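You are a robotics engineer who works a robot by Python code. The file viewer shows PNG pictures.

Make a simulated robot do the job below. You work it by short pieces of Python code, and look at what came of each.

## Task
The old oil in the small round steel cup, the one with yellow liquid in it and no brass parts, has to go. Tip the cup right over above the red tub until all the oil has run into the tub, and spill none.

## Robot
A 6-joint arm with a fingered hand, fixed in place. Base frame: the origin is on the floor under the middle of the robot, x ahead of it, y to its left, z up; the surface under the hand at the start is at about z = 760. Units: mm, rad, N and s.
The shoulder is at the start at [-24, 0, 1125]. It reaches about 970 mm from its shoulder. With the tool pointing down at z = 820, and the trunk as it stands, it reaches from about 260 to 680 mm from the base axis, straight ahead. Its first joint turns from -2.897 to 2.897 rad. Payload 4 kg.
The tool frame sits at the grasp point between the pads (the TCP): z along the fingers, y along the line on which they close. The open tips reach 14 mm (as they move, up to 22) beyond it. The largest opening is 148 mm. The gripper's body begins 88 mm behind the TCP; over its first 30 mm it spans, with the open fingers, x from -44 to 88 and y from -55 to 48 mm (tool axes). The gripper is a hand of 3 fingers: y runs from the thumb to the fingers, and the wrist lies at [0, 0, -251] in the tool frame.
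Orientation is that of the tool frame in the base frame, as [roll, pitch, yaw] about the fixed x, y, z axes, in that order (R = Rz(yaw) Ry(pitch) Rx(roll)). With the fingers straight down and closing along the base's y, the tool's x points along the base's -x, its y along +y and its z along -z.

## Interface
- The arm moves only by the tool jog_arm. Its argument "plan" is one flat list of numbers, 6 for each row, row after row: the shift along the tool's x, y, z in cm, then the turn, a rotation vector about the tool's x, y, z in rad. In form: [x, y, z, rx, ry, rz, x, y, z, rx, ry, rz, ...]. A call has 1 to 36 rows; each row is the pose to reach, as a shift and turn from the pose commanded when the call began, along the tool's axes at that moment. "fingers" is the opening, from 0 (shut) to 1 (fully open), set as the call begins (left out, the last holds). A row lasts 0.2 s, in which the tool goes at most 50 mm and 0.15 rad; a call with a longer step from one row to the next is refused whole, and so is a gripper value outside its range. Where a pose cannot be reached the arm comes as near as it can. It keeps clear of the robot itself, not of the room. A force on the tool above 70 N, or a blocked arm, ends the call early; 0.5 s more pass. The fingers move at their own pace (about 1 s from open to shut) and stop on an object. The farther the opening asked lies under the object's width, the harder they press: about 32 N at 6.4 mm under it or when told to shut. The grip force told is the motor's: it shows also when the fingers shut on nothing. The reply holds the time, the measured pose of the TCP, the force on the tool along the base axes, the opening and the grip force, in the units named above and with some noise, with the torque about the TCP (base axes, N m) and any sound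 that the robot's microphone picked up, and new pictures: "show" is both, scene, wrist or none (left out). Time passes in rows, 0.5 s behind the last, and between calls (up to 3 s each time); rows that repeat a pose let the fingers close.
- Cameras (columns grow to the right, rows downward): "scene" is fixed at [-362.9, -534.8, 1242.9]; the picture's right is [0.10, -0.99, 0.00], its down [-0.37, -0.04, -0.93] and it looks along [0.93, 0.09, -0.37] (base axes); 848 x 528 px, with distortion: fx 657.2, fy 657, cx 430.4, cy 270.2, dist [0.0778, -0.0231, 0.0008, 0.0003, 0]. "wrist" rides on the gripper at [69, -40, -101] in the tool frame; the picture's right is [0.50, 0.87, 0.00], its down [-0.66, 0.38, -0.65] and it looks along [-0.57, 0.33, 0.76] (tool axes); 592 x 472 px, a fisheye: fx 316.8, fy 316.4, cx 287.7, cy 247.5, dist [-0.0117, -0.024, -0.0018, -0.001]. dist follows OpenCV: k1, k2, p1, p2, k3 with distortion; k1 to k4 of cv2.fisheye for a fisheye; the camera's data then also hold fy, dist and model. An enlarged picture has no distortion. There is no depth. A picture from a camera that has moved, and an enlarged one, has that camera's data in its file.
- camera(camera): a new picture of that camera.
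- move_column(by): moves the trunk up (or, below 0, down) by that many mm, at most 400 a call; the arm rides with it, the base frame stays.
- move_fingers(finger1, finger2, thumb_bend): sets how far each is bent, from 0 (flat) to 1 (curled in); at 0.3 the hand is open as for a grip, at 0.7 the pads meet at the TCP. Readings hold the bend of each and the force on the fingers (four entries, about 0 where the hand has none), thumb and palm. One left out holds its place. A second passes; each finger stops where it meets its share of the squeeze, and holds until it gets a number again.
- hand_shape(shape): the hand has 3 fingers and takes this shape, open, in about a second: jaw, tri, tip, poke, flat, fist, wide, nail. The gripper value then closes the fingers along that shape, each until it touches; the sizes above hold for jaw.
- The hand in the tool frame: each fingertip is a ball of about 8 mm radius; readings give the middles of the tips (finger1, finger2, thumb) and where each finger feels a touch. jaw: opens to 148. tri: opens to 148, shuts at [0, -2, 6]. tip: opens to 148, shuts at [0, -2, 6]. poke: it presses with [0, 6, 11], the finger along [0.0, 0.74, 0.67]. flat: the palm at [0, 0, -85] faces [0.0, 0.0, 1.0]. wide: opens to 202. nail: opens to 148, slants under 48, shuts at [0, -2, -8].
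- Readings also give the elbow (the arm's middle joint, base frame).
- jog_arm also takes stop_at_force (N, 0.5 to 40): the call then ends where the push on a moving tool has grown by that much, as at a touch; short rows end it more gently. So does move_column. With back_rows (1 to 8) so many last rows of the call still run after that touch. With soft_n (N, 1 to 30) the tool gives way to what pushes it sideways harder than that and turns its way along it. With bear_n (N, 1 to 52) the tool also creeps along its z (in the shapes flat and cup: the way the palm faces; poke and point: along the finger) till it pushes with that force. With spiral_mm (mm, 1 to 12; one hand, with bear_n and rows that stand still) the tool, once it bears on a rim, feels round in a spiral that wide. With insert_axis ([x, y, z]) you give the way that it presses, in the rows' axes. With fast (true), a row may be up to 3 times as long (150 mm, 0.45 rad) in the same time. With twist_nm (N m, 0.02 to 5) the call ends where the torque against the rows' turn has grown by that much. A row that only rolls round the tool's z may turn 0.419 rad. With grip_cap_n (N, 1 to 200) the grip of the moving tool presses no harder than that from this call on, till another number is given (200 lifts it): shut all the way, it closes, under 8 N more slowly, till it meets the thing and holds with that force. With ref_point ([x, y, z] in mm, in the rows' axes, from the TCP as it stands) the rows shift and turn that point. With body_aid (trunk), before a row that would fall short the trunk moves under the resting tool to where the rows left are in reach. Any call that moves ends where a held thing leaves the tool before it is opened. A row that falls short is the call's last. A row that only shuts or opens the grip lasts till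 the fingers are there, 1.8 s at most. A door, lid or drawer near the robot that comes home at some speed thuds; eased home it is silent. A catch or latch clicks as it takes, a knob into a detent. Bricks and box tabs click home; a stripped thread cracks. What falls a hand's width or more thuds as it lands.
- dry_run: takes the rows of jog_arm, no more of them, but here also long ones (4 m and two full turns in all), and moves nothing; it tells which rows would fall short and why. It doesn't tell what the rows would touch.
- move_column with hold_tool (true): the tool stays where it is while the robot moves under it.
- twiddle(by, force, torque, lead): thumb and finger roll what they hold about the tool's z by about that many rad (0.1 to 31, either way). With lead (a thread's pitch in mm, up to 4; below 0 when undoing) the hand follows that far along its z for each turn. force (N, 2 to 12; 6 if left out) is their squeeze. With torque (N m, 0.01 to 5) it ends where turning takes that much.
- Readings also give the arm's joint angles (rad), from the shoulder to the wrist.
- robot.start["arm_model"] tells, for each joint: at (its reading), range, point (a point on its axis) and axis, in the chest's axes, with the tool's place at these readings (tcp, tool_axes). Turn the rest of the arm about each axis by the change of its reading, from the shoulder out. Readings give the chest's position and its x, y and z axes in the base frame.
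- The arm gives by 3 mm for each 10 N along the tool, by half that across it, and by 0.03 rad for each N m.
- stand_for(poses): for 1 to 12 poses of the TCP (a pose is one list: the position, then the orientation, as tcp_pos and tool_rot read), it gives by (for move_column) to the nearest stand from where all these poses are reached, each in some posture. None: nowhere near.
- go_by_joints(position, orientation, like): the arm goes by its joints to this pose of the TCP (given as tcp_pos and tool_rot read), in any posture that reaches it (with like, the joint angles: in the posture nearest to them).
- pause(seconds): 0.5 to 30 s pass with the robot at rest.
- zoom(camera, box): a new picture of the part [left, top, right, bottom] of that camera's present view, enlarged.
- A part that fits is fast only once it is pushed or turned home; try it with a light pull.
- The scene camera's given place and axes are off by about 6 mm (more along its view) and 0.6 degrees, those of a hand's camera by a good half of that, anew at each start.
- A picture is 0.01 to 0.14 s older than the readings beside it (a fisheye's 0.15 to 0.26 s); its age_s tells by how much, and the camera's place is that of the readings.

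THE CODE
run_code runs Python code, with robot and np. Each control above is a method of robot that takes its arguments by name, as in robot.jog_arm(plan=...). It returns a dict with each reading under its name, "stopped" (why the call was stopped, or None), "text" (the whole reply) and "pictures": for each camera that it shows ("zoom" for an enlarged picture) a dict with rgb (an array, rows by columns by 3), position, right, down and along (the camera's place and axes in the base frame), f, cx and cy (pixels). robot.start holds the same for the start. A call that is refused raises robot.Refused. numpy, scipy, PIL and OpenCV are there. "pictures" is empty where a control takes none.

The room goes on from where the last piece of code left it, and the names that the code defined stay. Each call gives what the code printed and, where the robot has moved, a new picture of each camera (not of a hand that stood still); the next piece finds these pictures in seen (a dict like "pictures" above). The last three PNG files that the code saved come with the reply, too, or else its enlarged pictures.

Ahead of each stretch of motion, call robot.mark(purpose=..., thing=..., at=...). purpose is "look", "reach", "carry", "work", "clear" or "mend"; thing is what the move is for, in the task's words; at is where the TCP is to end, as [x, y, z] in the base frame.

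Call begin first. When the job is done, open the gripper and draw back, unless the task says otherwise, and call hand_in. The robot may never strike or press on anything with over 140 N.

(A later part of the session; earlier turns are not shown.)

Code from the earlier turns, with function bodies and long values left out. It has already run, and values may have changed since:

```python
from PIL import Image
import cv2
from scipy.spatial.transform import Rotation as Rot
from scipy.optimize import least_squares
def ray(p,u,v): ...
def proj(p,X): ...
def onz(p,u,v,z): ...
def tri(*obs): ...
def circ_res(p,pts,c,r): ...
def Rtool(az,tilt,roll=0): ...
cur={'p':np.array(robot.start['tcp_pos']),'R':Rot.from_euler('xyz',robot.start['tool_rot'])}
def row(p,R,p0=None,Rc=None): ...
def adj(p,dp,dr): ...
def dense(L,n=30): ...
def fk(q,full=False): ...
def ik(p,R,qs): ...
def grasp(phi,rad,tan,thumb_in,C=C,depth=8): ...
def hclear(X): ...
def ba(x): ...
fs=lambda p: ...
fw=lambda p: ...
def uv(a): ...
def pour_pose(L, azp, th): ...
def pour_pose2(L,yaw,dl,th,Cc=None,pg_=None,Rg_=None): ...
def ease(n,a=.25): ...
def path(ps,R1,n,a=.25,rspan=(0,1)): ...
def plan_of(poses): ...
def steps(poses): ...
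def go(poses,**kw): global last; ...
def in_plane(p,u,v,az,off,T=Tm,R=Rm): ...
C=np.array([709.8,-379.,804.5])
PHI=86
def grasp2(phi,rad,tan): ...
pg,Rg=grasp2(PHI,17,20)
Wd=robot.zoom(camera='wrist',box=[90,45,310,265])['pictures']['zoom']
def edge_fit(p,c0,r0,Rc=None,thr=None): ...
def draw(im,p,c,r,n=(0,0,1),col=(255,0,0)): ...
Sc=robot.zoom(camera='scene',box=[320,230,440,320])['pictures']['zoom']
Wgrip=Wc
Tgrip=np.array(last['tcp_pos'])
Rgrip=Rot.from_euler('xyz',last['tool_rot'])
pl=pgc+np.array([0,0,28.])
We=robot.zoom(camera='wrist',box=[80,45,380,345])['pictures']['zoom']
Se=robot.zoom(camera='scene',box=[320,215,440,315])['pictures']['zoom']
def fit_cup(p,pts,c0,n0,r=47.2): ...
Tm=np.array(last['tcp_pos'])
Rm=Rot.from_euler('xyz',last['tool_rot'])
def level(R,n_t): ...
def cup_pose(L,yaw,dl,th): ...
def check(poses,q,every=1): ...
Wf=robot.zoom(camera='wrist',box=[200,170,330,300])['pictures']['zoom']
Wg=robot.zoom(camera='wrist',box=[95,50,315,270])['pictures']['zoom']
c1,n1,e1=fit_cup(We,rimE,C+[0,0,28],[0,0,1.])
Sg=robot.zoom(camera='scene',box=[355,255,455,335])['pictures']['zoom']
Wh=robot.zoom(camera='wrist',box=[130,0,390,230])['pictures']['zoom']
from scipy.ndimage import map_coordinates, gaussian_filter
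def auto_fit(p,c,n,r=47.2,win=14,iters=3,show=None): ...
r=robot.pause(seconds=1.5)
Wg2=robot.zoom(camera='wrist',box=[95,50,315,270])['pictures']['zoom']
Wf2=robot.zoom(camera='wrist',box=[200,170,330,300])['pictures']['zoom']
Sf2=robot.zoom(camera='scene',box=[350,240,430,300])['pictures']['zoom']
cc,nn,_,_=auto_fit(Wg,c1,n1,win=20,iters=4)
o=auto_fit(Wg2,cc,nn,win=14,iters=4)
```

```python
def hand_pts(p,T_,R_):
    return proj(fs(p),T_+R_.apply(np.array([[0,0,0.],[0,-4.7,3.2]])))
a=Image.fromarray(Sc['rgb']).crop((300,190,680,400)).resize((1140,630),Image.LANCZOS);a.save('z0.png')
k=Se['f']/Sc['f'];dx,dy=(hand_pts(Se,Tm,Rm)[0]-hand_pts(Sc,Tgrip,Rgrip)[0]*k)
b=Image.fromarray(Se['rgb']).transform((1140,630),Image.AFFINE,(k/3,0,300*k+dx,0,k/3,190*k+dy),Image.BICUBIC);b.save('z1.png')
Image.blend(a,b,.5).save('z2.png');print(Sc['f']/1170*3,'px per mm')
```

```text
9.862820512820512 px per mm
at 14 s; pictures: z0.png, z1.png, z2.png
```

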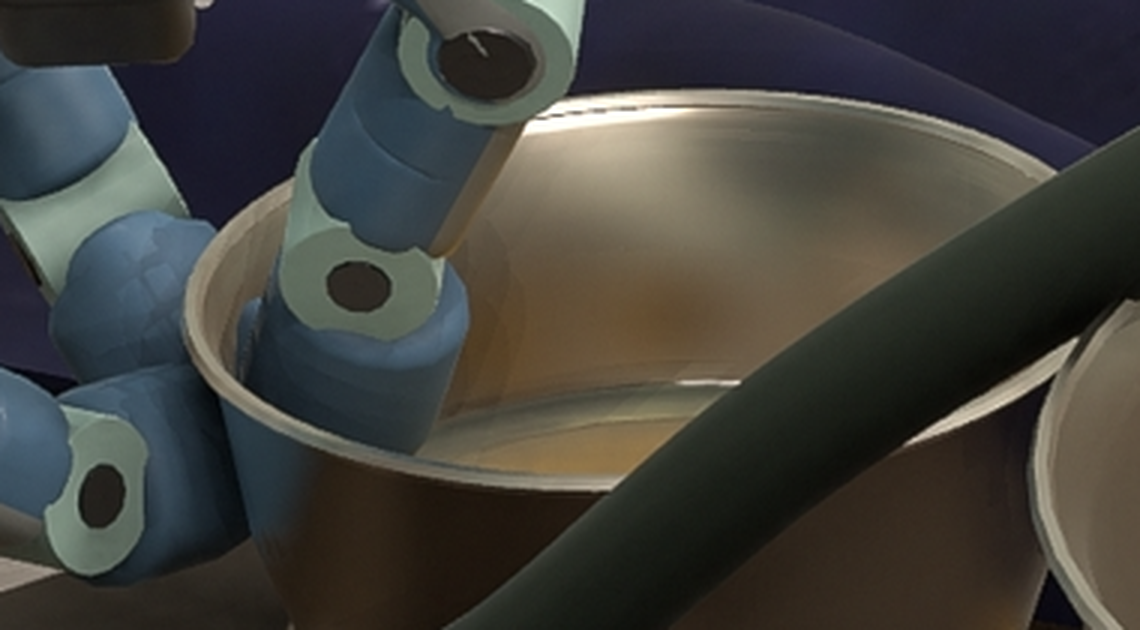

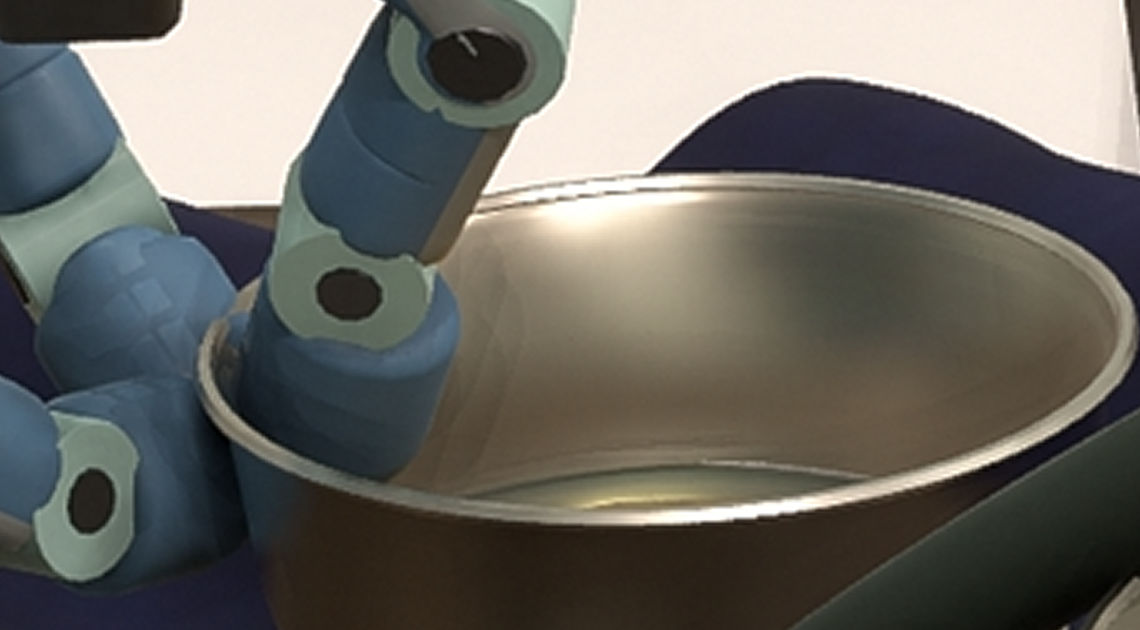

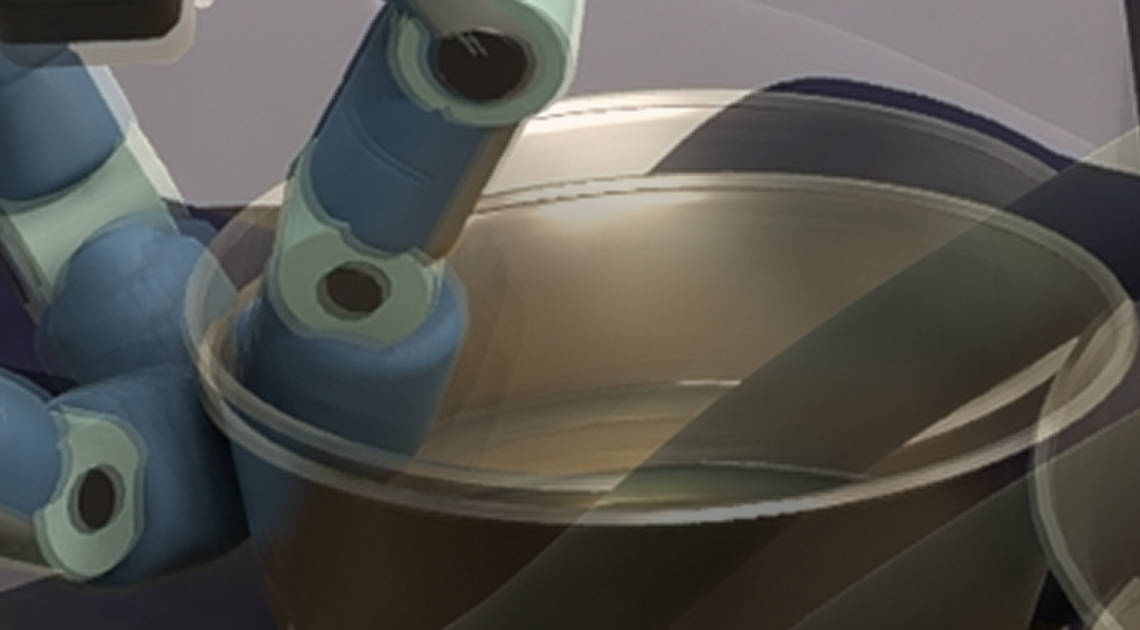

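```python
p_set=pl+np.array([0,0,-24.0])
p_deep=p_set+np.array([0,0,-10.0])-2.2*uv(PHI)
robot.mark(purpose='mend',thing='small steel cup with the old oil',at=[float(x) for x in p_deep])
go(path([p_set],Rg,7,a=.45))
if last['stopped'] is None:
    go([(p_set,Rg)]*2+path([p_deep],Rg,4,a=.45),fingers=0.14)
Wi=robot.zoom(camera='wrist',box=[80,45,380,345])['pictures']['zoom']
Si=robot.zoom(camera='scene',box=[320,230,440,320])['pictures']['zoom']
print(auto_fit(Wi,np.array([711.,-377.5,803]),np.array([0,0,1.]),win=16,iters=4))
```

```text
t: 15.4
tcp_pos: [711.2, -332.3, 798.9]
tool_rot: [-2.825, 0.334, -3.106]
force: [0.6, -0.4, -0.6]
wrist_torque: [0.0, -0.02, -0.04]
grip_width: 11.5
gripper_force: 31.7
shape: jaw
bend: [0.72, 0.73, 0.67]
finger forces: [0.0, 0.0, 0.1, 0.0, 27.1, 0.0]
fingertips: [[3.1, 3.9, 2.2], [-2.6, 2.1, 0.7], [-0.2, -9.2, 2.8]]
touch: [-, -, [0.1, -5.0, 3.2]]
joint angles: [0.368, 1.304, 0.0, 0.597, -0.19, 0.702, -1.787]
elbow: [326.4, -134.1, 1140.5]
joints allow a turn about the tool's z of: [4.712, -1.222]
trunk travel left (down, up): [-275.0, 42.0]
chest position: [-54.2, -0.5, 1129.2]
chest axes: [[0.9912, 0.0, -0.1322], [0.0, 1.0, 0.0], [0.1322, 0.0, 0.9912]]
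t: 17.5
tcp_pos: [711.2, -334.8, 788.0]
tool_rot: [-2.823, 0.332, -3.106]
force: [0.6, -0.3, -0.4]
wrist_torque: [0.02, -0.01, -0.01]
grip_width: 21.5
gripper_force: 0.1
shape: jaw
bend: [0.65, 0.65, 0.64]
finger forces: [0.0, 0.0, 0.0, 0.0, 0.0, 0.0]
fingertips: [[14.9, 8.8, 6.3], [-15.5, 8.5, 6.4], [-0.1, -18.5, 5.8]]
joint angles: [0.372, 1.34, 0.0, 0.553, -0.188, 0.709, -1.792]
elbow: [325.9, -137.7, 1126.6]
joints allow a turn about the tool's z of: [4.712, -1.222]
trunk travel left (down, up): [-275.0, 42.0]
chest position: [-54.1, -0.5, 1129.2]
chest axes: [[0.9912, 0.0, -0.1323], [0.0, 1.0, 0.0], [0.1323, 0.0, 0.9912]]
(array([ 709.98449585, -377.10831244,  805.34032385]), array([-0.06139759,  0.05055105,  0.99683245]), 104, np.float64(0.014229430125340059))
at 18 s; pictures: scene, wrist, 097_zoom.png, 098_zoom.png
```

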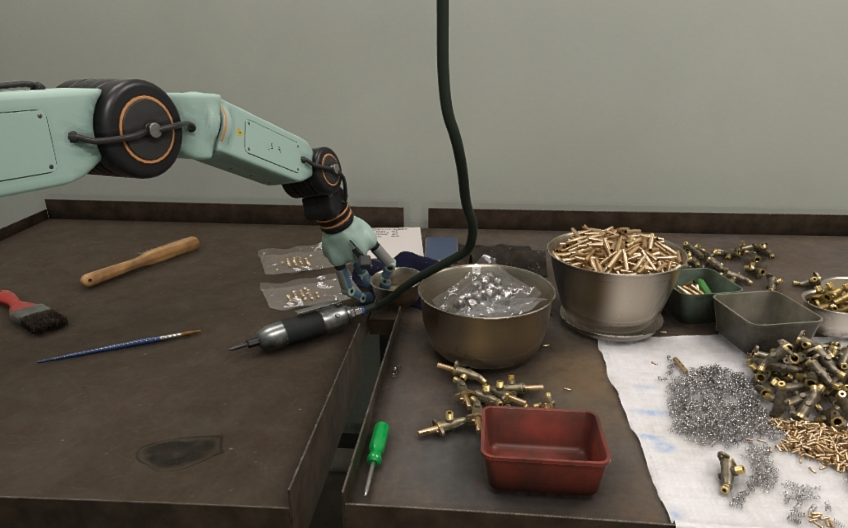

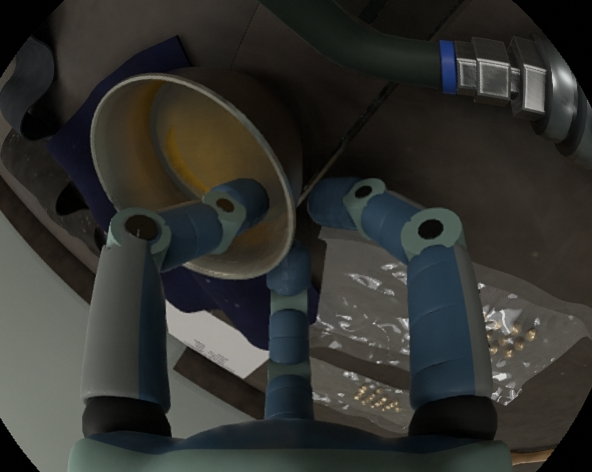

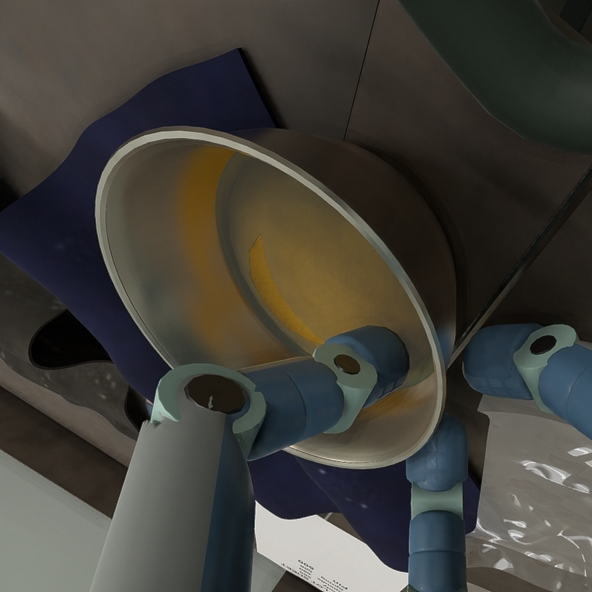

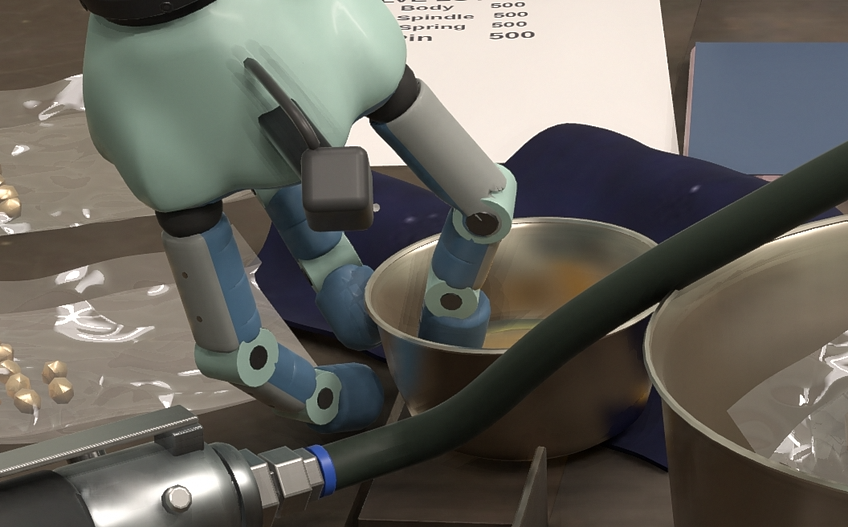

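```python
robot.mark(purpose='mend',thing='small steel cup with the old oil',at=[float(x) for x in p_deep])
go([(p_deep,Rg)]*3,fingers=0.0)
def measure(c0,n0,box=[70,40,370,340],show=None):
    W=robot.zoom(camera='wrist',box=box)['pictures']['zoom']
    T_=np.array(last['tcp_pos']);R_=Rot.from_euler('xyz',last['tool_rot'])
    c,n,k,e=auto_fit(W,T_+R_.apply(c0),R_.apply(n0),win=20,iters=5,show=show)
    ct,nt=R_.inv().apply(c-T_),R_.inv().apply(n)
    print('cup',c.round(1),n.round(3),'in tool',ct.round(1),nt.round(3),'depth of TCP under rim',round(ct@nt,1),k,round(e,2))
    return ct,nt
T_=np.array(last['tcp_pos']);R_=Rot.from_euler('xyz',last['tool_rot'])
ct0,nt0=measure(R_.inv().apply(np.array([710,-377.1,805.3])-T_),R_.inv().apply([-0.061,0.05,0.997]),show='z0.png')
pl=p_deep+np.array([0,0,30.])
robot.mark(purpose='carry',thing='small steel cup with the old oil',at=[float(x) for x in pl])
poses=path([pl],Rg,8,a=.45);go(poses+[poses[-1]]*2)
ct1,nt1=measure(ct0,nt0,show='z1.png')
Sj=robot.zoom(camera='scene',box=[320,215,440,315])['pictures']['zoom'];Image.fromarray(Sj['rgb']).save('z2.png')
```

```text
t: 19.5
tcp_pos: [711.4, -334.8, 788.1]
tool_rot: [-2.823, 0.332, -3.106]
force: [-0.5, 0.0, 0.1]
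mean force: [-0.18, 0.03, 0.09]
wrist_torque: [0.01, 0.01, 0.0]
grip_width: 3.5
gripper_force: 31.9
shape: jaw
bend: [0.72, 0.71, 0.68]
finger forces: [0.0, 37.5, 0.0, 0.0, 30.0, 0.0]
fingertips: [[1.8, 2.9, 2.7], [-4.4, 2.2, 5.3], [0.3, -9.2, 4.1]]
touch: [-, [-2.5, 1.6, 5.6], [0.4, -5.5, 5.1]]
joint angles: [0.372, 1.34, 0.0, 0.553, -0.187, 0.709, -1.792]
elbow: [325.9, -137.7, 1126.6]
joints allow a turn about the tool's z of: [4.712, -1.222]
trunk travel left (down, up): [-275.0, 42.0]
chest position: [-54.1, -0.5, 1129.2]
chest axes: [[0.9912, 0.0, -0.1323], [0.0, 1.0, 0.0], [0.1323, 0.0, 0.9912]]
cup [ 709.  -376.1  806.6] [-0.067  0.03   0.997] in tool [ -2.4 -45.   -4.9] [-0.263 -0.271 -0.926] depth of TCP under rim 17.4 105 0.02
t: 21.6
tcp_pos: [712.0, -334.4, 817.2]
tool_rot: [-2.825, 0.334, -3.106]
force: [-0.1, 0.1, -1.8]
mean force: [0.25, -0.46, -1.31]
wrist_torque: [0.05, 0.0, -0.02]
grip_width: 3.2
gripper_force: 31.4
shape: jaw
bend: [0.72, 0.71, 0.68]
finger forces: [0.1, 0.0, 0.0, 0.0, 29.4, 0.0]
fingertips: [[1.9, 3.9, 3.0], [-4.4, 2.2, 5.3], [0.3, -9.2, 4.1]]
touch: [-, -, [-0.7, -5.7, 4.6]]
joint angles: [0.374, 1.269, 0.0, 0.616, -0.182, 0.716, -1.801]
elbow: [328.4, -134.3, 1153.0]
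joints allow a turn about the tool's z of: [4.712, -1.222]
trunk travel left (down, up): [-275.0, 42.0]
chest position: [-54.0, -0.6, 1129.2]
chest axes: [[0.9912, 0.0, -0.1323], [0.0, 1.0, 0.0001], [0.1323, -0.0001, 0.9912]]
cup [ 705.3 -378.   834.3] [-0.084  0.001  0.996] in tool [  2.2 -47.   -4.4] [-0.247 -0.298 -0.922] depth of TCP under rim 17.6 104 0.14
at 22 s; pictures: scene, wrist, z0.png, z1.png, z2.png
```

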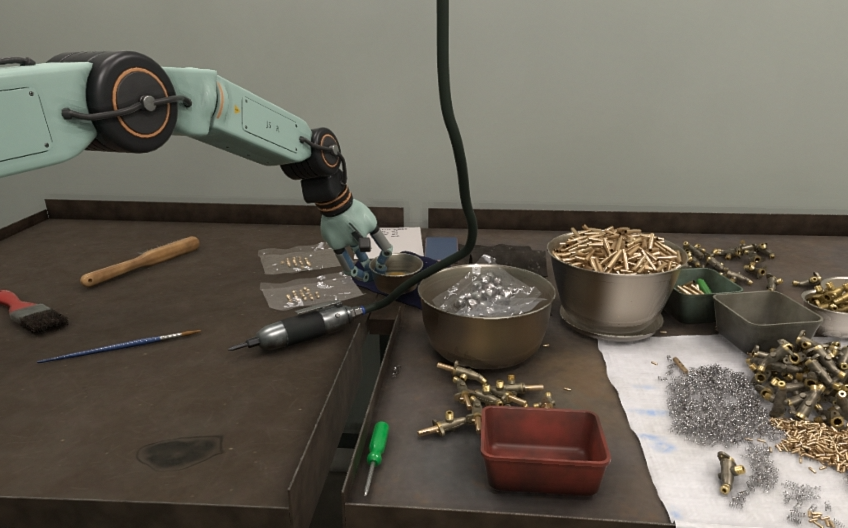

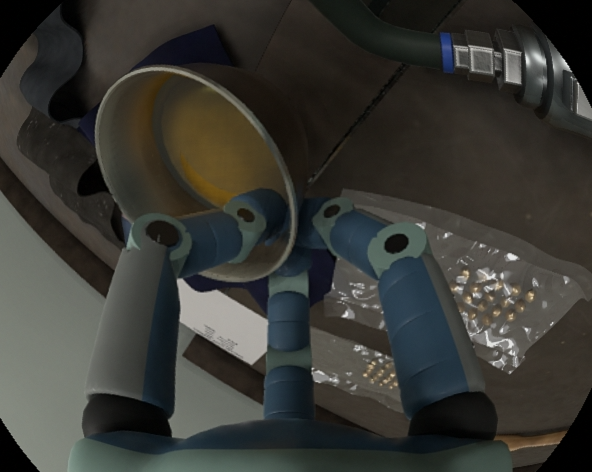

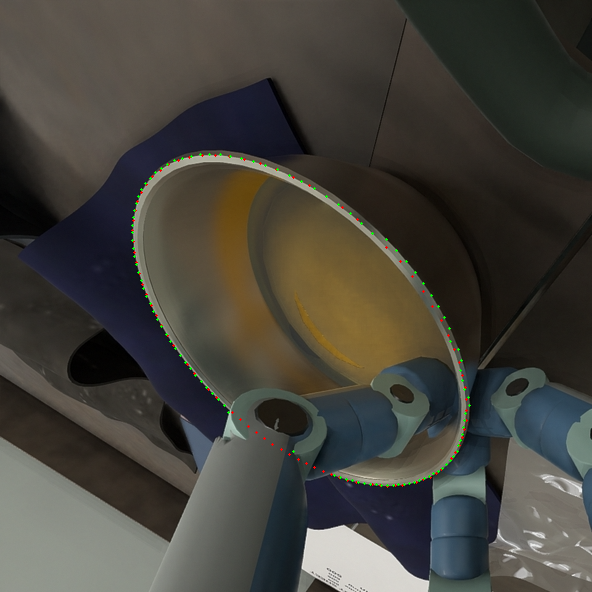

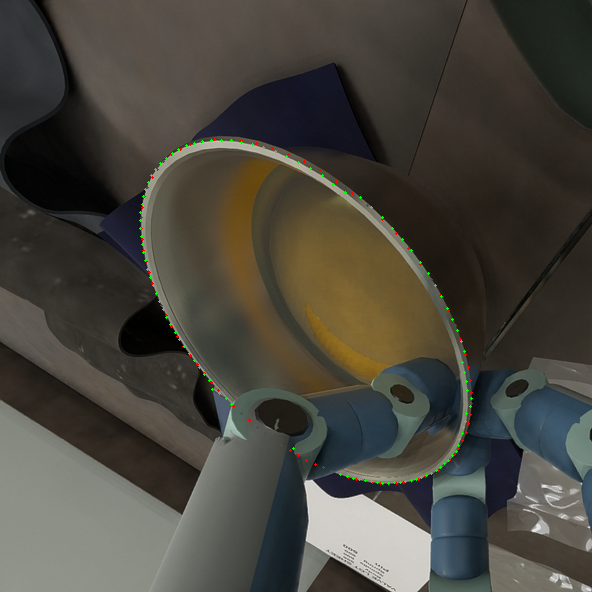

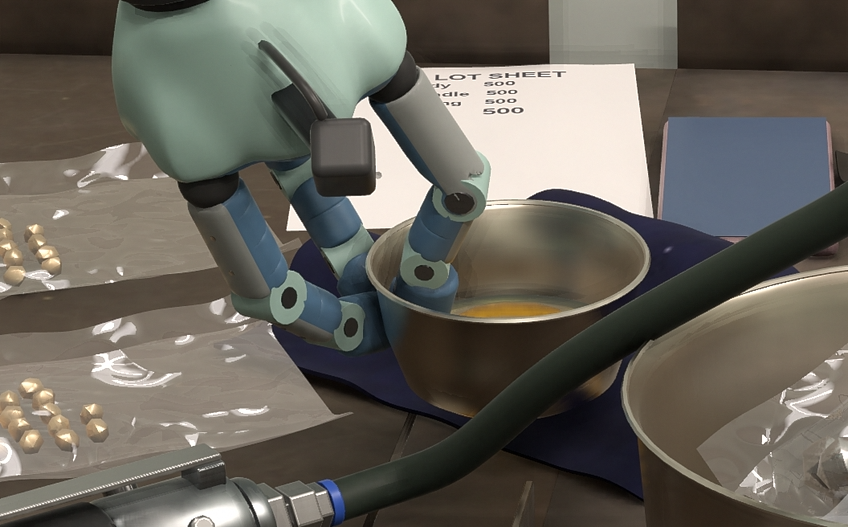

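```python
c_t,n_t=ct1,nt1
Rlev=level(Rg,n_t)
LIP=np.array([272.,-595.,0]);DL=10
p_st,R_st=cup_pose(LIP+[0,0,888],-40,DL,0)
carry=path([(700,-326,880),(580,-290,935),(430,-305,942),(330,-410,918),p_st],R_st,30,a=.22,rspan=(0,1))
# level the cup early in the carry
def relevel(R,w):
    n=R.apply(n_t);ax=np.cross(n,[0,0,1]);s=np.linalg.norm(ax)
    return R if s<1e-6 else Rot.from_rotvec(ax/s*np.arccos(n[2])*w)*R
carry=[(p,relevel(R,min(1,(i+1)/7))) for i,(p,R) in enumerate(carry)]
print(steps(carry));qq=check(carry,last['joint angles'],3)
ths=np.arange(0,141,10)
pour=[cup_pose(LIP+[0,0,np.interp(t,[0,40,60,90,140],[888,860,848,842,848])],np.interp(t,[0,45,140],[-40,-68,-80]),DL,t) for t in ths]
qq2=check(pour,qq,2)
d=robot.dry_run(plan=plan_of(carry));print(d['text'])
if 'every row is in reach' in d['text']:
    robot.mark(purpose='carry',thing='small steel cup with the old oil',at=[float(x) for x in p_st])
    go(carry)
    ct2,nt2=measure(c_t,n_t,show='z0.png')
    Sk=robot.zoom(camera='scene',box=[420,300,680,510])['pictures']['zoom'];Image.fromarray(Sk['rgb']).save('z1.png')
```

```text
(np.float64(27.870097527961864), 0.029506313518105814)
0 [ 711. -334.  819.] [ 0.37  1.28  0.59 -0.18  0.75 -1.8 ] dq 0.03 e 0 tilt 4 hose cup 86 hand [87, 147, 198, 255]
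3 [ 706. -330.  861.] [ 0.36  1.22  0.58 -0.21  0.87 -1.76] dq 0.04 e 0 tilt 2 hose cup 90 hand [127, 182, 237, 296]
6 [ 668. -313.  911.] [ 0.35  0.99  0.9  -0.27  0.83 -1.63] dq 0.14 e 0 tilt 0 hose cup 90 hand [180, 221, 281, 313]
9 [ 594. -293.  933.] [ 0.35  0.74  1.35 -0.36  0.67 -1.44] dq 0.14 e 0 tilt 0 hose cup 101 hand [214, 245, 282, 299]
12 [ 516. -285.  942.] [ 0.38  0.57  1.66 -0.46  0.55 -1.28] dq 0.09 e 0 tilt 0 hose cup 144 hand [227, 250, 268, 288]
15 [ 444. -299.  943.] [ 0.45  0.46  1.88 -0.53  0.46 -1.17] dq 0.06 e 0 tilt 0 hose cup 178 hand [237, 233, 248, 272]
18 [ 379. -339.  936.] [ 0.58  0.42  2.   -0.57  0.38 -1.16] dq 0.05 e 0 tilt 0 hose cup 183 hand [242, 209, 219, 243]
21 [ 334. -399.  922.] [ 0.73  0.47  1.98 -0.55  0.33 -1.24] dq 0.05 e 0 tilt 0 hose cup 197 hand [244, 186, 186, 205]
24 [ 323. -465.  897.] [ 0.83  0.61  1.82 -0.47  0.35 -1.33] dq 0.06 e 0 tilt 0 hose cup 210 hand [238, 164, 151, 156]
27 [ 328. -516.  875.] [ 0.87  0.74  1.64 -0.41  0.4  -1.38] dq 0.05 e 0 tilt 0 hose cup 223 hand [231, 153, 131, 117]
29 [ 330. -527.  870.] [ 0.88  0.77  1.6  -0.39  0.42 -1.39] dq 0.01 e 0 tilt 0 hose cup 227 hand [230, 152, 128, 111]
0 [ 330. -527.  870.] [ 0.88  0.77  1.6  -0.39  0.42 -1.39] dq 0.0 e 0 tilt 0 hose cup 227 hand [230, 152, 128, 111]
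2 [ 344. -540.  888.] [ 1.    0.82  1.39  0.26  0.66 -1.79] dq 0.27 e 0 tilt 20 hose cup 224 hand [219, 149, 131, 123]
4 [ 345. -562.  904.] [ 1.13  0.88  1.29  0.69  0.84 -1.93] dq 0.21 e 0 tilt 40 hose cup 220 hand [228, 181, 184, 199]
6 [ 330. -577.  916.] [ 1.27  0.97  1.25  1.05  1.04 -2.13] dq 0.16 e 0 tilt 60 hose cup 218 hand [260, 231, 256, 290]
8 [ 306. -591.  928.] [ 1.38  1.1   1.18  1.31  1.31 -2.24] dq 0.13 e 0 tilt 80 hose cup 220 hand [296, 283, 328, 376]
10 [ 277. -603.  934.] [ 1.45  1.28  1.06  1.53  1.57 -2.25] dq 0.13 e 0 tilt 100 hose cup 229 hand [331, 333, 392, 452]
12 [ 247. -613.  931.] [ 1.48  1.49  0.89  1.78  1.81 -2.19] dq 0.13 e 0 tilt 120 hose cup 242 hand [359, 374, 441, 509]
14 [ 220. -620.  919.] [ 1.46  1.75  0.62  2.11  1.97 -2.02] dq 0.18 e 0 tilt 140 hose cup 260 hand [378, 404, 471, 540]
every row is in reach
fingertips at the last pose, as now bent (base frame): [[331.0, -523.0, 867.0], [334.0, -529.0, 868.0], [324.0, -534.0, 871.0]]
t: 28.1
tcp_pos: [330.4, -525.7, 871.6]
tool_rot: [-2.831, 0.252, 2.473]
force: [-0.4, 0.3, -1.7]
wrist_torque: [-0.02, -0.03, 0.0]
grip_width: 3.4
gripper_force: 32.2
shape: jaw
bend: [0.73, 0.71, 0.68]
finger forces: [0.1, 54.2, 0.0, 0.0, 32.1, 0.0]
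fingertips: [[-0.1, 4.1, 3.1], [-4.7, 1.0, 5.2], [-0.8, -8.7, 5.5]]
touch: [-, [-2.9, 0.1, 6.4], [-0.8, -4.7, 3.7]]
joint angles: [0.878, 0.766, 0.0, 1.597, -0.393, 0.421, -1.384]
elbow: [189.1, -222.5, 1344.7]
joints allow a turn about the tool's z of: [4.363, -1.571]
trunk travel left (down, up): [-275.0, 42.0]
chest position: [-54.2, -0.6, 1129.2]
chest axes: [[0.9912, 0.0, -0.1322], [0.0, 1.0, 0.0001], [0.1322, -0.0001, 0.9912]]
cup [ 295.3 -554.4  888.5] [0.004 0.07  0.998] in tool [  5.2 -47.9  -4.4] [-0.21  -0.244 -0.947] depth of TCP under rim 14.8 73 0.38
at 28 s; pictures: scene, wrist, z0.png, z1.png
```

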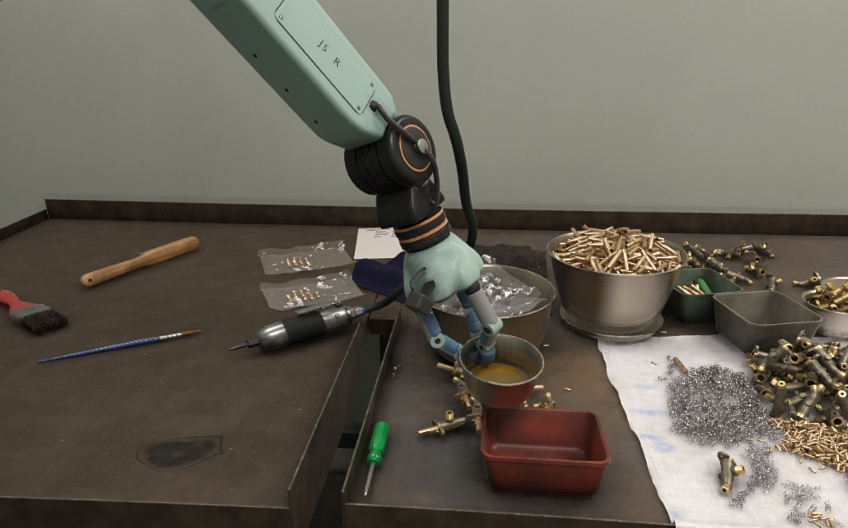

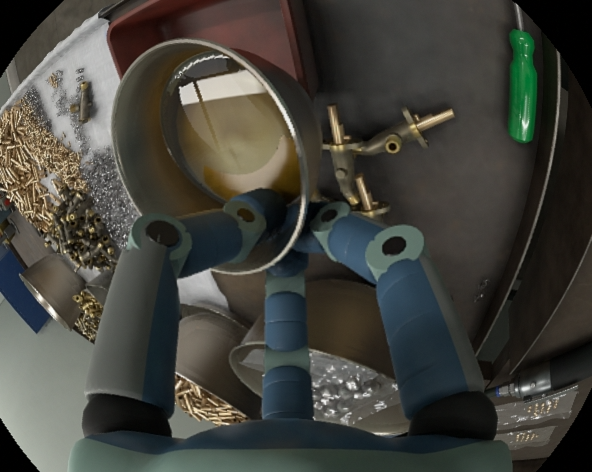

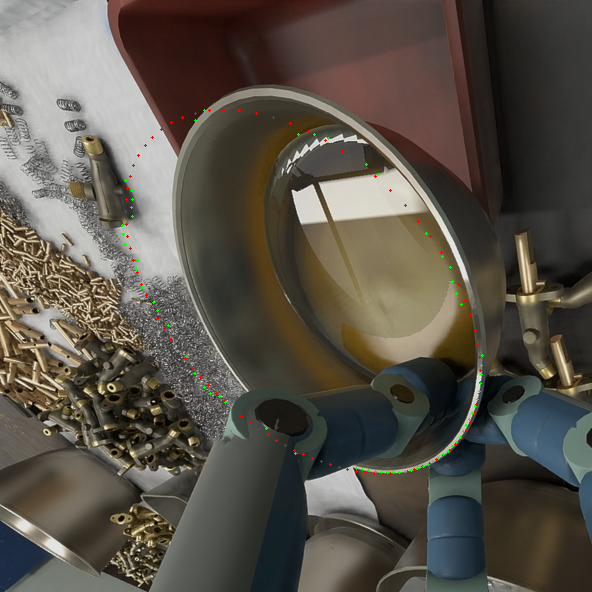

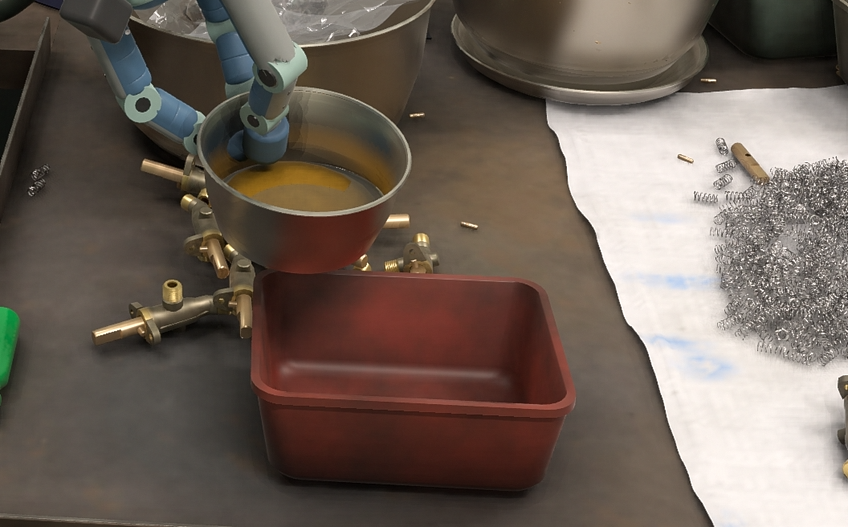

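```python
Wk=robot.zoom(camera='wrist',box=[70,40,370,340])['pictures']['zoom']
Tm=np.array(last['tcp_pos']);Rm=Rot.from_euler('xyz',last['tool_rot'])
rimK=[(172,205),(178,155),(198,117),(228,92),(262,84),(305,92),(350,116),(400,160),(445,220),(473,290),(484,355),(478,410),(455,448),(420,470),(385,472),(245,385),(205,325),(180,260)]
c,n,e=fit_cup(Wk,rimK,Tm+Rm.apply(c_t),Rm.apply(n_t));print(c,n,e)
ct2,nt2=Rm.inv().apply(c-Tm),Rm.inv().apply(n);print(ct2,nt2,ct2@nt2)
rimSk=[(195,145),(205,118),(235,97),(310,87),(360,97),(395,120),(411,155),(403,183),(370,207),(320,216),(270,209),(225,187),(202,165)]
cs,ns,e=fit_cup(fs(Sk),rimSk,c,n);print(cs,ns,e)
im=Wk['rgb'].copy();draw(im,Wk,c,47.2,n)
tub=np.array([[212,-532,808],[313,-532,808],[313,-666,808],[212,-666,808],[212,-532,808]],float)
tubd=np.concatenate([np.linspace(a,b,25) for a,b in zip(tub[:-1],tub[1:])])
for u,v in proj(Wk,tubd): cv2.circle(im,(int(u),int(v)),1,(0,255,255),-1)
Image.fromarray(im).save('z0.png')
im=Sk['rgb'].copy();draw(im,fs(Sk),c,47.2,n)
for u,v in proj(fs(Sk),tubd): cv2.circle(im,(int(u),int(v)),1,(0,255,255),-1)
Image.fromarray(im).save('z1.png')
Sl=robot.zoom(camera='scene',box=[445,320,555,410])['pictures']['zoom'];Image.fromarray(Sl['rgb']).save('z2.png')
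```

```text
[ 292.88134367 -552.08405467  884.00887526] [-0.11188495 -0.0593321   0.99194832] 0.1574604435179712
[  9.57834062 -46.52702518  -1.11329136] [-0.19792837 -0.40784168 -0.89134142] 18.072157303558342
[ 284.20320781 -552.38642406  887.92345811] [-0.12610656 -0.02481019  0.9917064 ] 0.5011467067857638
at 28 s; pictures: z0.png, z1.png, z2.png
```

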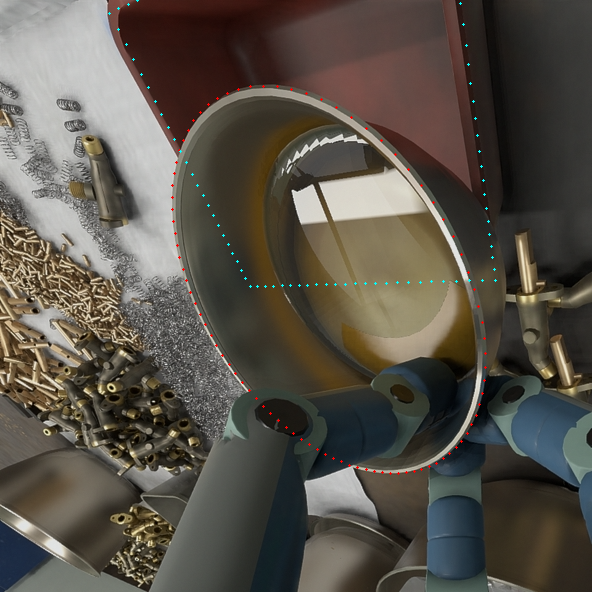

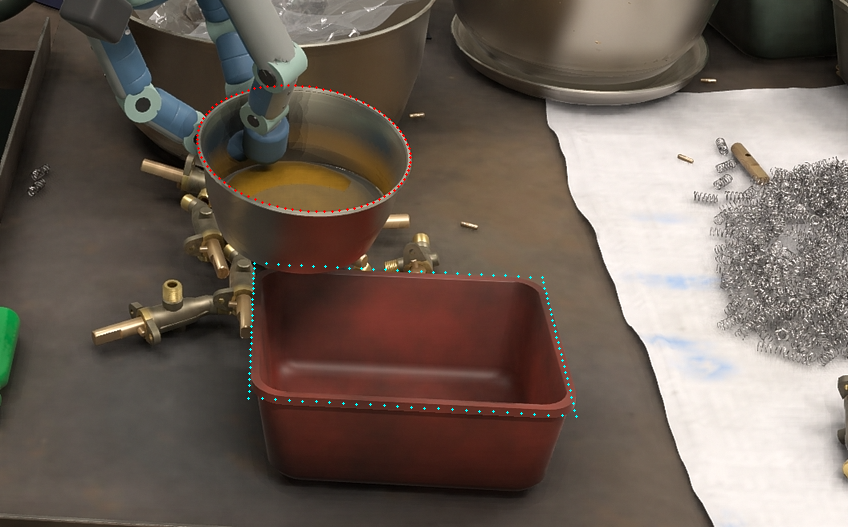

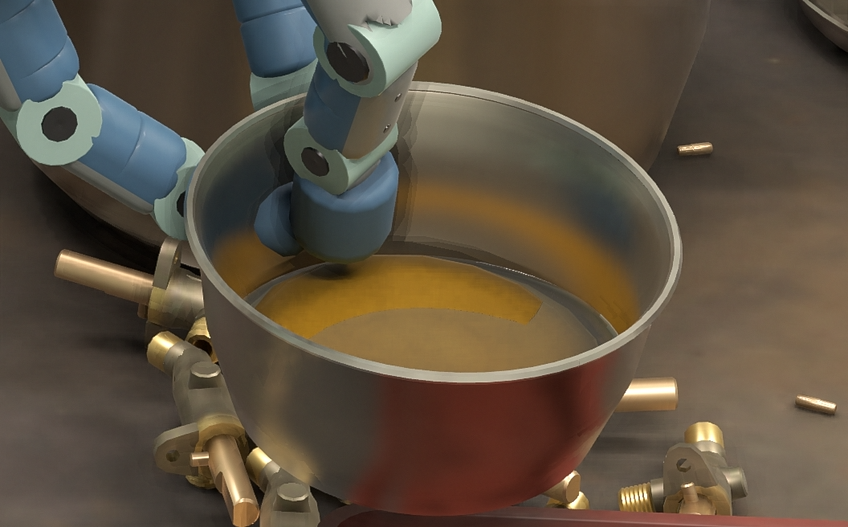

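```python
c_t,n_t=ct2,nt2
Rlev=level(cur['R'],n_t);A0=232.
def cpose(L,az,th,Rl=None,ct=None):
    Rl=Rlev if Rl is None else Rl;ct=c_t if ct is None else ct
    lt=ct+Rl.inv().apply(46*uv(A0))
    R=Rot.from_euler('z',np.radians(az-A0))*Rot.from_rotvec(np.cross([0,0,1],uv(A0))*np.radians(th))*Rl
    return np.array(L)-R.apply(lt),R
LIP=np.array([271.,-596.,0])
zl=lambda t:np.interp(t,[0,10,40,60,90,140],[884,879,860,848,842,848])
azf=lambda t:np.interp(t,[0,10,50,140],[232,230,208,200])
def blend(poses,p_ref,R_ref,k):
    dp=cur['p']-p_ref;dR=(cur['R']*R_ref.inv()).as_rotvec();out=[]
    for i,(p,R) in enumerate(poses):
        w=max(0,1-(i+1)/k);w=w*w*(3-2*w);out.append((p+w*dp,Rot.from_rotvec(w*dR)*R))
    return out
P=lambda t:cpose(LIP+[0,0,zl(t)],azf(t),t)
st1=blend([P(7+43*s) for s in ease(15,.3)],*P(7),7)
print(steps(st1));qq=check(st1,last['joint angles'],2);check([P(t) for t in range(60,141,10)],qq,2)
for p,R in st1[::2]:
    cc=p+R.apply(c_t);nn=R.apply(n_t);dn=np.array([0,0,-1.])+nn*nn[2];dn/=np.linalg.norm(dn)
    print('lip',(cc+46*dn).round(),'bottom edge z',(cc-45*nn+35*dn)[2].round())
d=robot.dry_run(plan=plan_of(st1));print(d['text'])
if 'every row is in reach' in d['text']:
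    robot.mark(purpose='work',thing='tip the cup of old oil above the red tub',at=[float(x) for x in st1[-1][0]])
    go(st1)
    Wk=robot.zoom(camera='wrist',box=[70,10,400,340])['pictures']['zoom']
    Sk=robot.zoom(camera='scene',box=[420,320,660,510])['pictures']['zoom']
    Tm=np.array(last['tcp_pos']);Rm=Rot.from_euler('xyz',last['tool_rot'])
    for i,p in enumerate([Wk,fs(Sk)]):
        im=p['rgb'].copy();draw(im,p,Tm+Rm.apply(c_t),47.2,Rm.apply(n_t));Image.fromarray(im).save(f'z{i}.png')
```

```text
(np.float64(6.67801354462026), 0.07609067307142484)
0 [ 330. -527.  871.] [ 0.88  0.77  1.59 -0.36  0.43 -1.42] dq 0.04 e 0 tilt 8 hose cup 233 hand [229, 151, 127, 109]
2 [ 335. -532.  877.] [ 0.91  0.78  1.52 -0.14  0.5  -1.61] dq 0.12 e 0 tilt 12 hose cup 230 hand [223, 146, 121, 101]
4 [ 341. -540.  885.] [ 0.96  0.81  1.41  0.08  0.63 -1.74] dq 0.1 e 0 tilt 19 hose cup 227 hand [217, 143, 119, 103]
6 [ 345. -548.  892.] [ 1.01  0.84  1.33  0.26  0.73 -1.82] dq 0.09 e 0 tilt 27 hose cup 226 hand [217, 148, 131, 124]
8 [ 345. -556.  898.] [ 1.06  0.87  1.28  0.42  0.8  -1.89] dq 0.08 e 0 tilt 34 hose cup 224 hand [222, 160, 151, 153]
10 [ 343. -564.  904.] [ 1.11  0.89  1.25  0.57  0.85 -1.95] dq 0.08 e 0 tilt 41 hose cup 221 hand [229, 175, 174, 186]
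12 [ 341. -571.  908.] [ 1.15  0.91  1.24  0.7   0.89 -1.99] dq 0.06 e 0 tilt 48 hose cup 219 hand [237, 190, 196, 214]
14 [ 339. -574.  910.] [ 1.17  0.92  1.24  0.75  0.91 -2.01] dq 0.01 e 0 tilt 50 hose cup 219 hand [240, 196, 204, 225]
0 [ 330. -580.  915.] [ 1.24  0.96  1.21  0.93  1.02 -2.13] dq 0.18 e 0 tilt 60 hose cup 219 hand [260, 223, 243, 273]
2 [ 306. -593.  928.] [ 1.36  1.1   1.12  1.2   1.29 -2.26] dq 0.14 e 0 tilt 80 hose cup 221 hand [300, 277, 318, 363]
4 [ 278. -606.  933.] [ 1.45  1.29  0.97  1.42  1.56 -2.28] dq 0.13 e 0 tilt 100 hose cup 230 hand [337, 330, 386, 444]
6 [ 249. -618.  931.] [ 1.49  1.52  0.74  1.68  1.79 -2.19] dq 0.13 e 0 tilt 120 hose cup 243 hand [367, 374, 441, 508]
8 [ 223. -627.  919.] [ 1.48  1.9   0.21  2.05  1.88 -1.89] dq 0.35 e 3 tilt 140 hose cup 261 hand [387, 407, 475, 545]
lip [ 254. -578.  877.] bottom edge z 834.0
lip [ 262. -588.  876.] bottom edge z 834.0
lip [ 269. -594.  872.] bottom edge z 834.0
lip [ 271. -596.  868.] bottom edge z 833.0
lip [ 271. -596.  864.] bottom edge z 833.0
lip [ 271. -596.  859.] bottom edge z 833.0
lip [ 271. -596.  855.] bottom edge z 833.0
lip [ 271. -596.  854.] bottom edge z 834.0
every row is in reach
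fingertips at the last pose, as now bent (base frame): [[344.0, -571.0, 910.0], [344.0, -577.0, 908.0], [334.0, -576.0, 903.0]]
t: 31.3
tcp_pos: [340.4, -572.3, 910.9]
tool_rot: [2.683, 0.144, 1.922]
force: [-0.4, -0.7, -2.0]
wrist_torque: [0.01, -0.03, -0.02]
grip_width: 3.4
gripper_force: 31.8
shape: jaw
bend: [0.73, 0.71, 0.68]
finger forces: [0.0, 54.4, 0.0, 0.1, 31.9, 0.1]
fingertips: [[-0.1, 4.1, 3.1], [-6.4, 0.4, 4.9], [-0.8, -8.7, 5.5]]
touch: [-, [-3.4, 0.6, 5.8], [-1.4, -4.8, 3.5]]
joint angles: [1.171, 0.913, 0.0, 1.236, 0.75, 0.913, -2.007]
elbow: [126.6, -293.8, 1305.6]
joints allow a turn about the tool's z of: [4.887, -0.873]
trunk travel left (down, up): [-275.0, 42.0]
chest position: [-54.2, -0.6, 1129.2]
chest axes: [[0.9912, 0.0, -0.1322], [0.0, 1.0, 0.0001], [0.1322, -0.0001, 0.9912]]
at 34 s; pictures: scene, wrist, z0.png, z1.png
```

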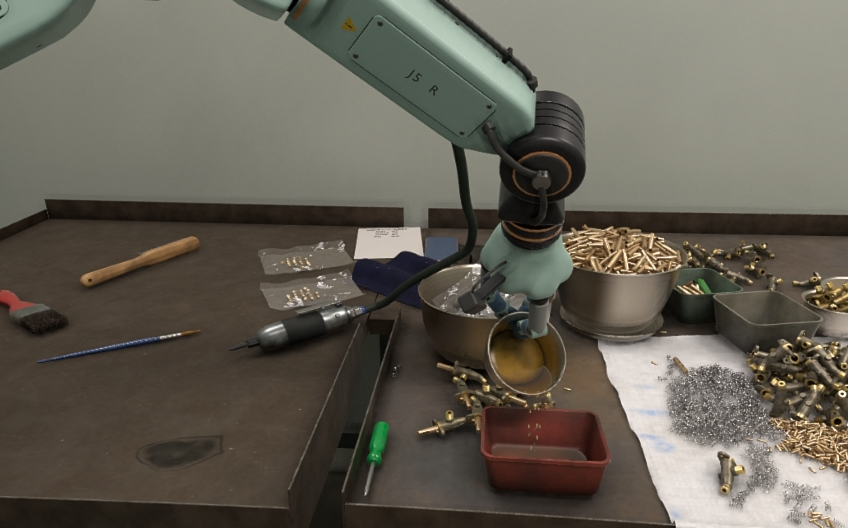

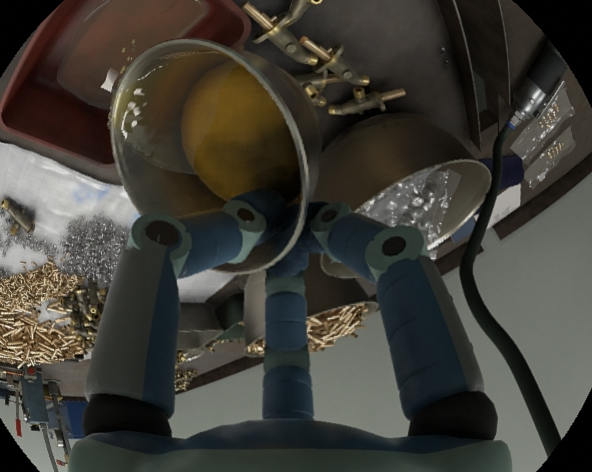

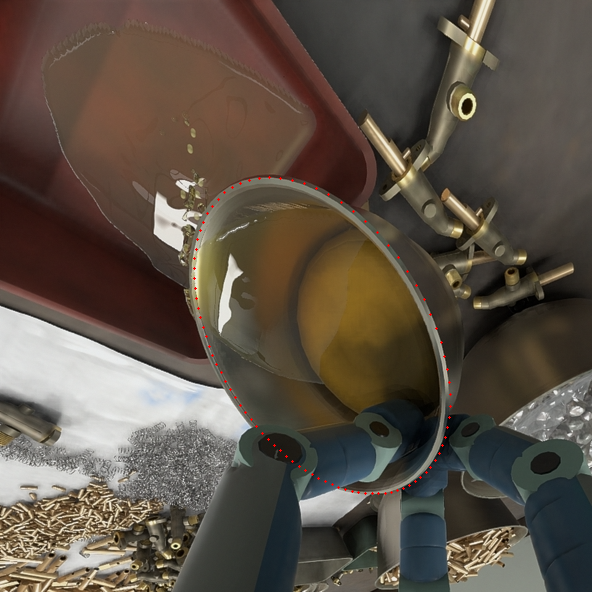

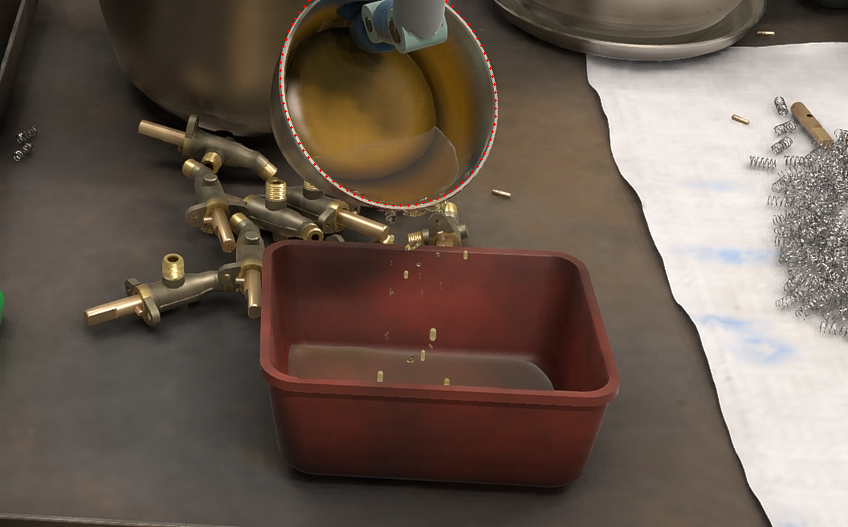

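```python
azf=lambda t:np.interp(t,[50,90,140],[208,201,191])
zl=lambda t:np.interp(t,[50,60,90,140],[854,848,841,846])
LIP=np.array([271.,-597.,0])
thl=50+np.cumsum(np.r_[1,1.6,2,2.2,2.3,2.4,2.5,2.5,2.6,2.8,3,3.2,3.5,4,4.5,5,5.5,6,6,6,6,5,4,3,1.4]);print(thl[-1],len(thl))
st2=blend([P(t) for t in thl],*P(50),4)
print(steps(st2));qq=check(st2,last['joint angles'],3)
p,R=st2[-1]
print('thumb knuckle',(p+R.apply([0,-47,-42])).round(),'palm',(p+R.apply([0,-55,-100])).round(),'cam',(p+R.apply([69,-40,-101])).round())
d=robot.dry_run(plan=plan_of(st2));print(d['text'])
if 'every row is in reach' in d['text']:
    robot.mark(purpose='work',thing='tip the cup of old oil right over above the red tub',at=[float(x) for x in st2[-1][0]])
    go(st2+[st2[-1]]*6)
    Wk=robot.zoom(camera='wrist',box=[40,0,400,340])['pictures']['zoom']
    Sk=robot.zoom(camera='scene',box=[420,320,660,510])['pictures']['zoom']
    Tm=np.array(last['tcp_pos']);Rm=Rot.from_euler('xyz',last['tool_rot'])
    for i,p in enumerate([Wk,fs(Sk)]):
        im=p['rgb'].copy();draw(im,p,Tm+Rm.apply(c_t),47.2,Rm.apply(n_t));Image.fromarray(im).save(f'z{i}.png')
```

```text
138.0 25
(np.float64(9.677867517947123), 0.10679173778969892)
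0 [ 338. -575.  911.] [ 1.18  0.92  1.23  0.77  0.92 -2.02] dq 0.02 e 0 tilt 51 hose cup 219 hand [242, 199, 208, 230]
3 [ 333. -579.  914.] [ 1.22  0.95  1.22  0.88  0.98 -2.09] dq 0.04 e 0 tilt 57 hose cup 219 hand [253, 214, 231, 258]
6 [ 326. -584.  918.] [ 1.27  0.98  1.2   1.    1.06 -2.16] dq 0.04 e 0 tilt 64 hose cup 219 hand [267, 234, 258, 291]
9 [ 317. -590.  923.] [ 1.32  1.02  1.18  1.12  1.15 -2.22] dq 0.04 e 0 tilt 72 hose cup 220 hand [282, 255, 287, 327]
12 [ 304. -597.  928.] [ 1.37  1.09  1.16  1.25  1.27 -2.27] dq 0.05 e 0 tilt 82 hose cup 223 hand [300, 282, 323, 369]
15 [ 285. -605.  931.] [ 1.43  1.2   1.11  1.42  1.43 -2.32] dq 0.06 e 0 tilt 95 hose cup 229 hand [325, 317, 370, 423]
18 [ 258. -614.  932.] [ 1.48  1.35  1.03  1.63  1.64 -2.34] dq 0.07 e 0 tilt 113 hose cup 239 hand [351, 358, 420, 483]
21 [ 233. -619.  924.] [ 1.49  1.52  0.92  1.86  1.83 -2.31] dq 0.07 e 0 tilt 130 hose cup 253 hand [371, 390, 457, 525]
24 [ 221. -620.  918.] [ 1.48  1.62  0.85  1.99  1.92 -2.27] dq 0.02 e 0 tilt 138 hose cup 260 hand [378, 402, 469, 538]
thumb knuckle [ 200. -613.  859.] palm [ 150. -611.  829.] cam [ 140. -545.  852.]
every row is in reach
fingertips at the last pose, as now bent (base frame): [[223.0, -619.0, 924.0], [226.0, -624.0, 922.0], [229.0, -617.0, 913.0]]
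t: 43.3
tcp_pos: [220.2, -617.3, 919.9]
tool_rot: [1.169, -0.128, 1.612]
force: [-0.3, 0.4, -0.5]
mean force: [-0.01, 0.01, -0.89]
wrist_torque: [0.0, -0.04, 0.03]
grip_width: 3.5
gripper_force: 32.2
shape: jaw
bend: [0.73, 0.71, 0.68]
finger forces: [0.1, 54.4, 0.0, 0.0, 30.6, 0.0]
fingertips: [[-0.1, 4.1, 3.1], [-5.1, 1.4, 4.3], [-0.2, -8.7, 4.3]]
touch: [-, [-3.4, 0.8, 6.0], [-1.0, -5.3, 4.4]]
joint angles: [1.482, 1.604, 0.0, 0.866, 1.99, 1.918, -2.281]
elbow: [-2.2, -367.1, 1071.1]
joints allow a turn about the tool's z of: [5.236, -0.698]
trunk travel left (down, up): [-275.0, 42.0]
chest position: [-54.1, -0.5, 1129.2]
chest axes: [[0.9912, 0.0, -0.1322], [0.0, 1.0, 0.0], [0.1322, 0.0, 0.9912]]
at 43 s; pictures: scene, wrist, z0.png, z1.png
```

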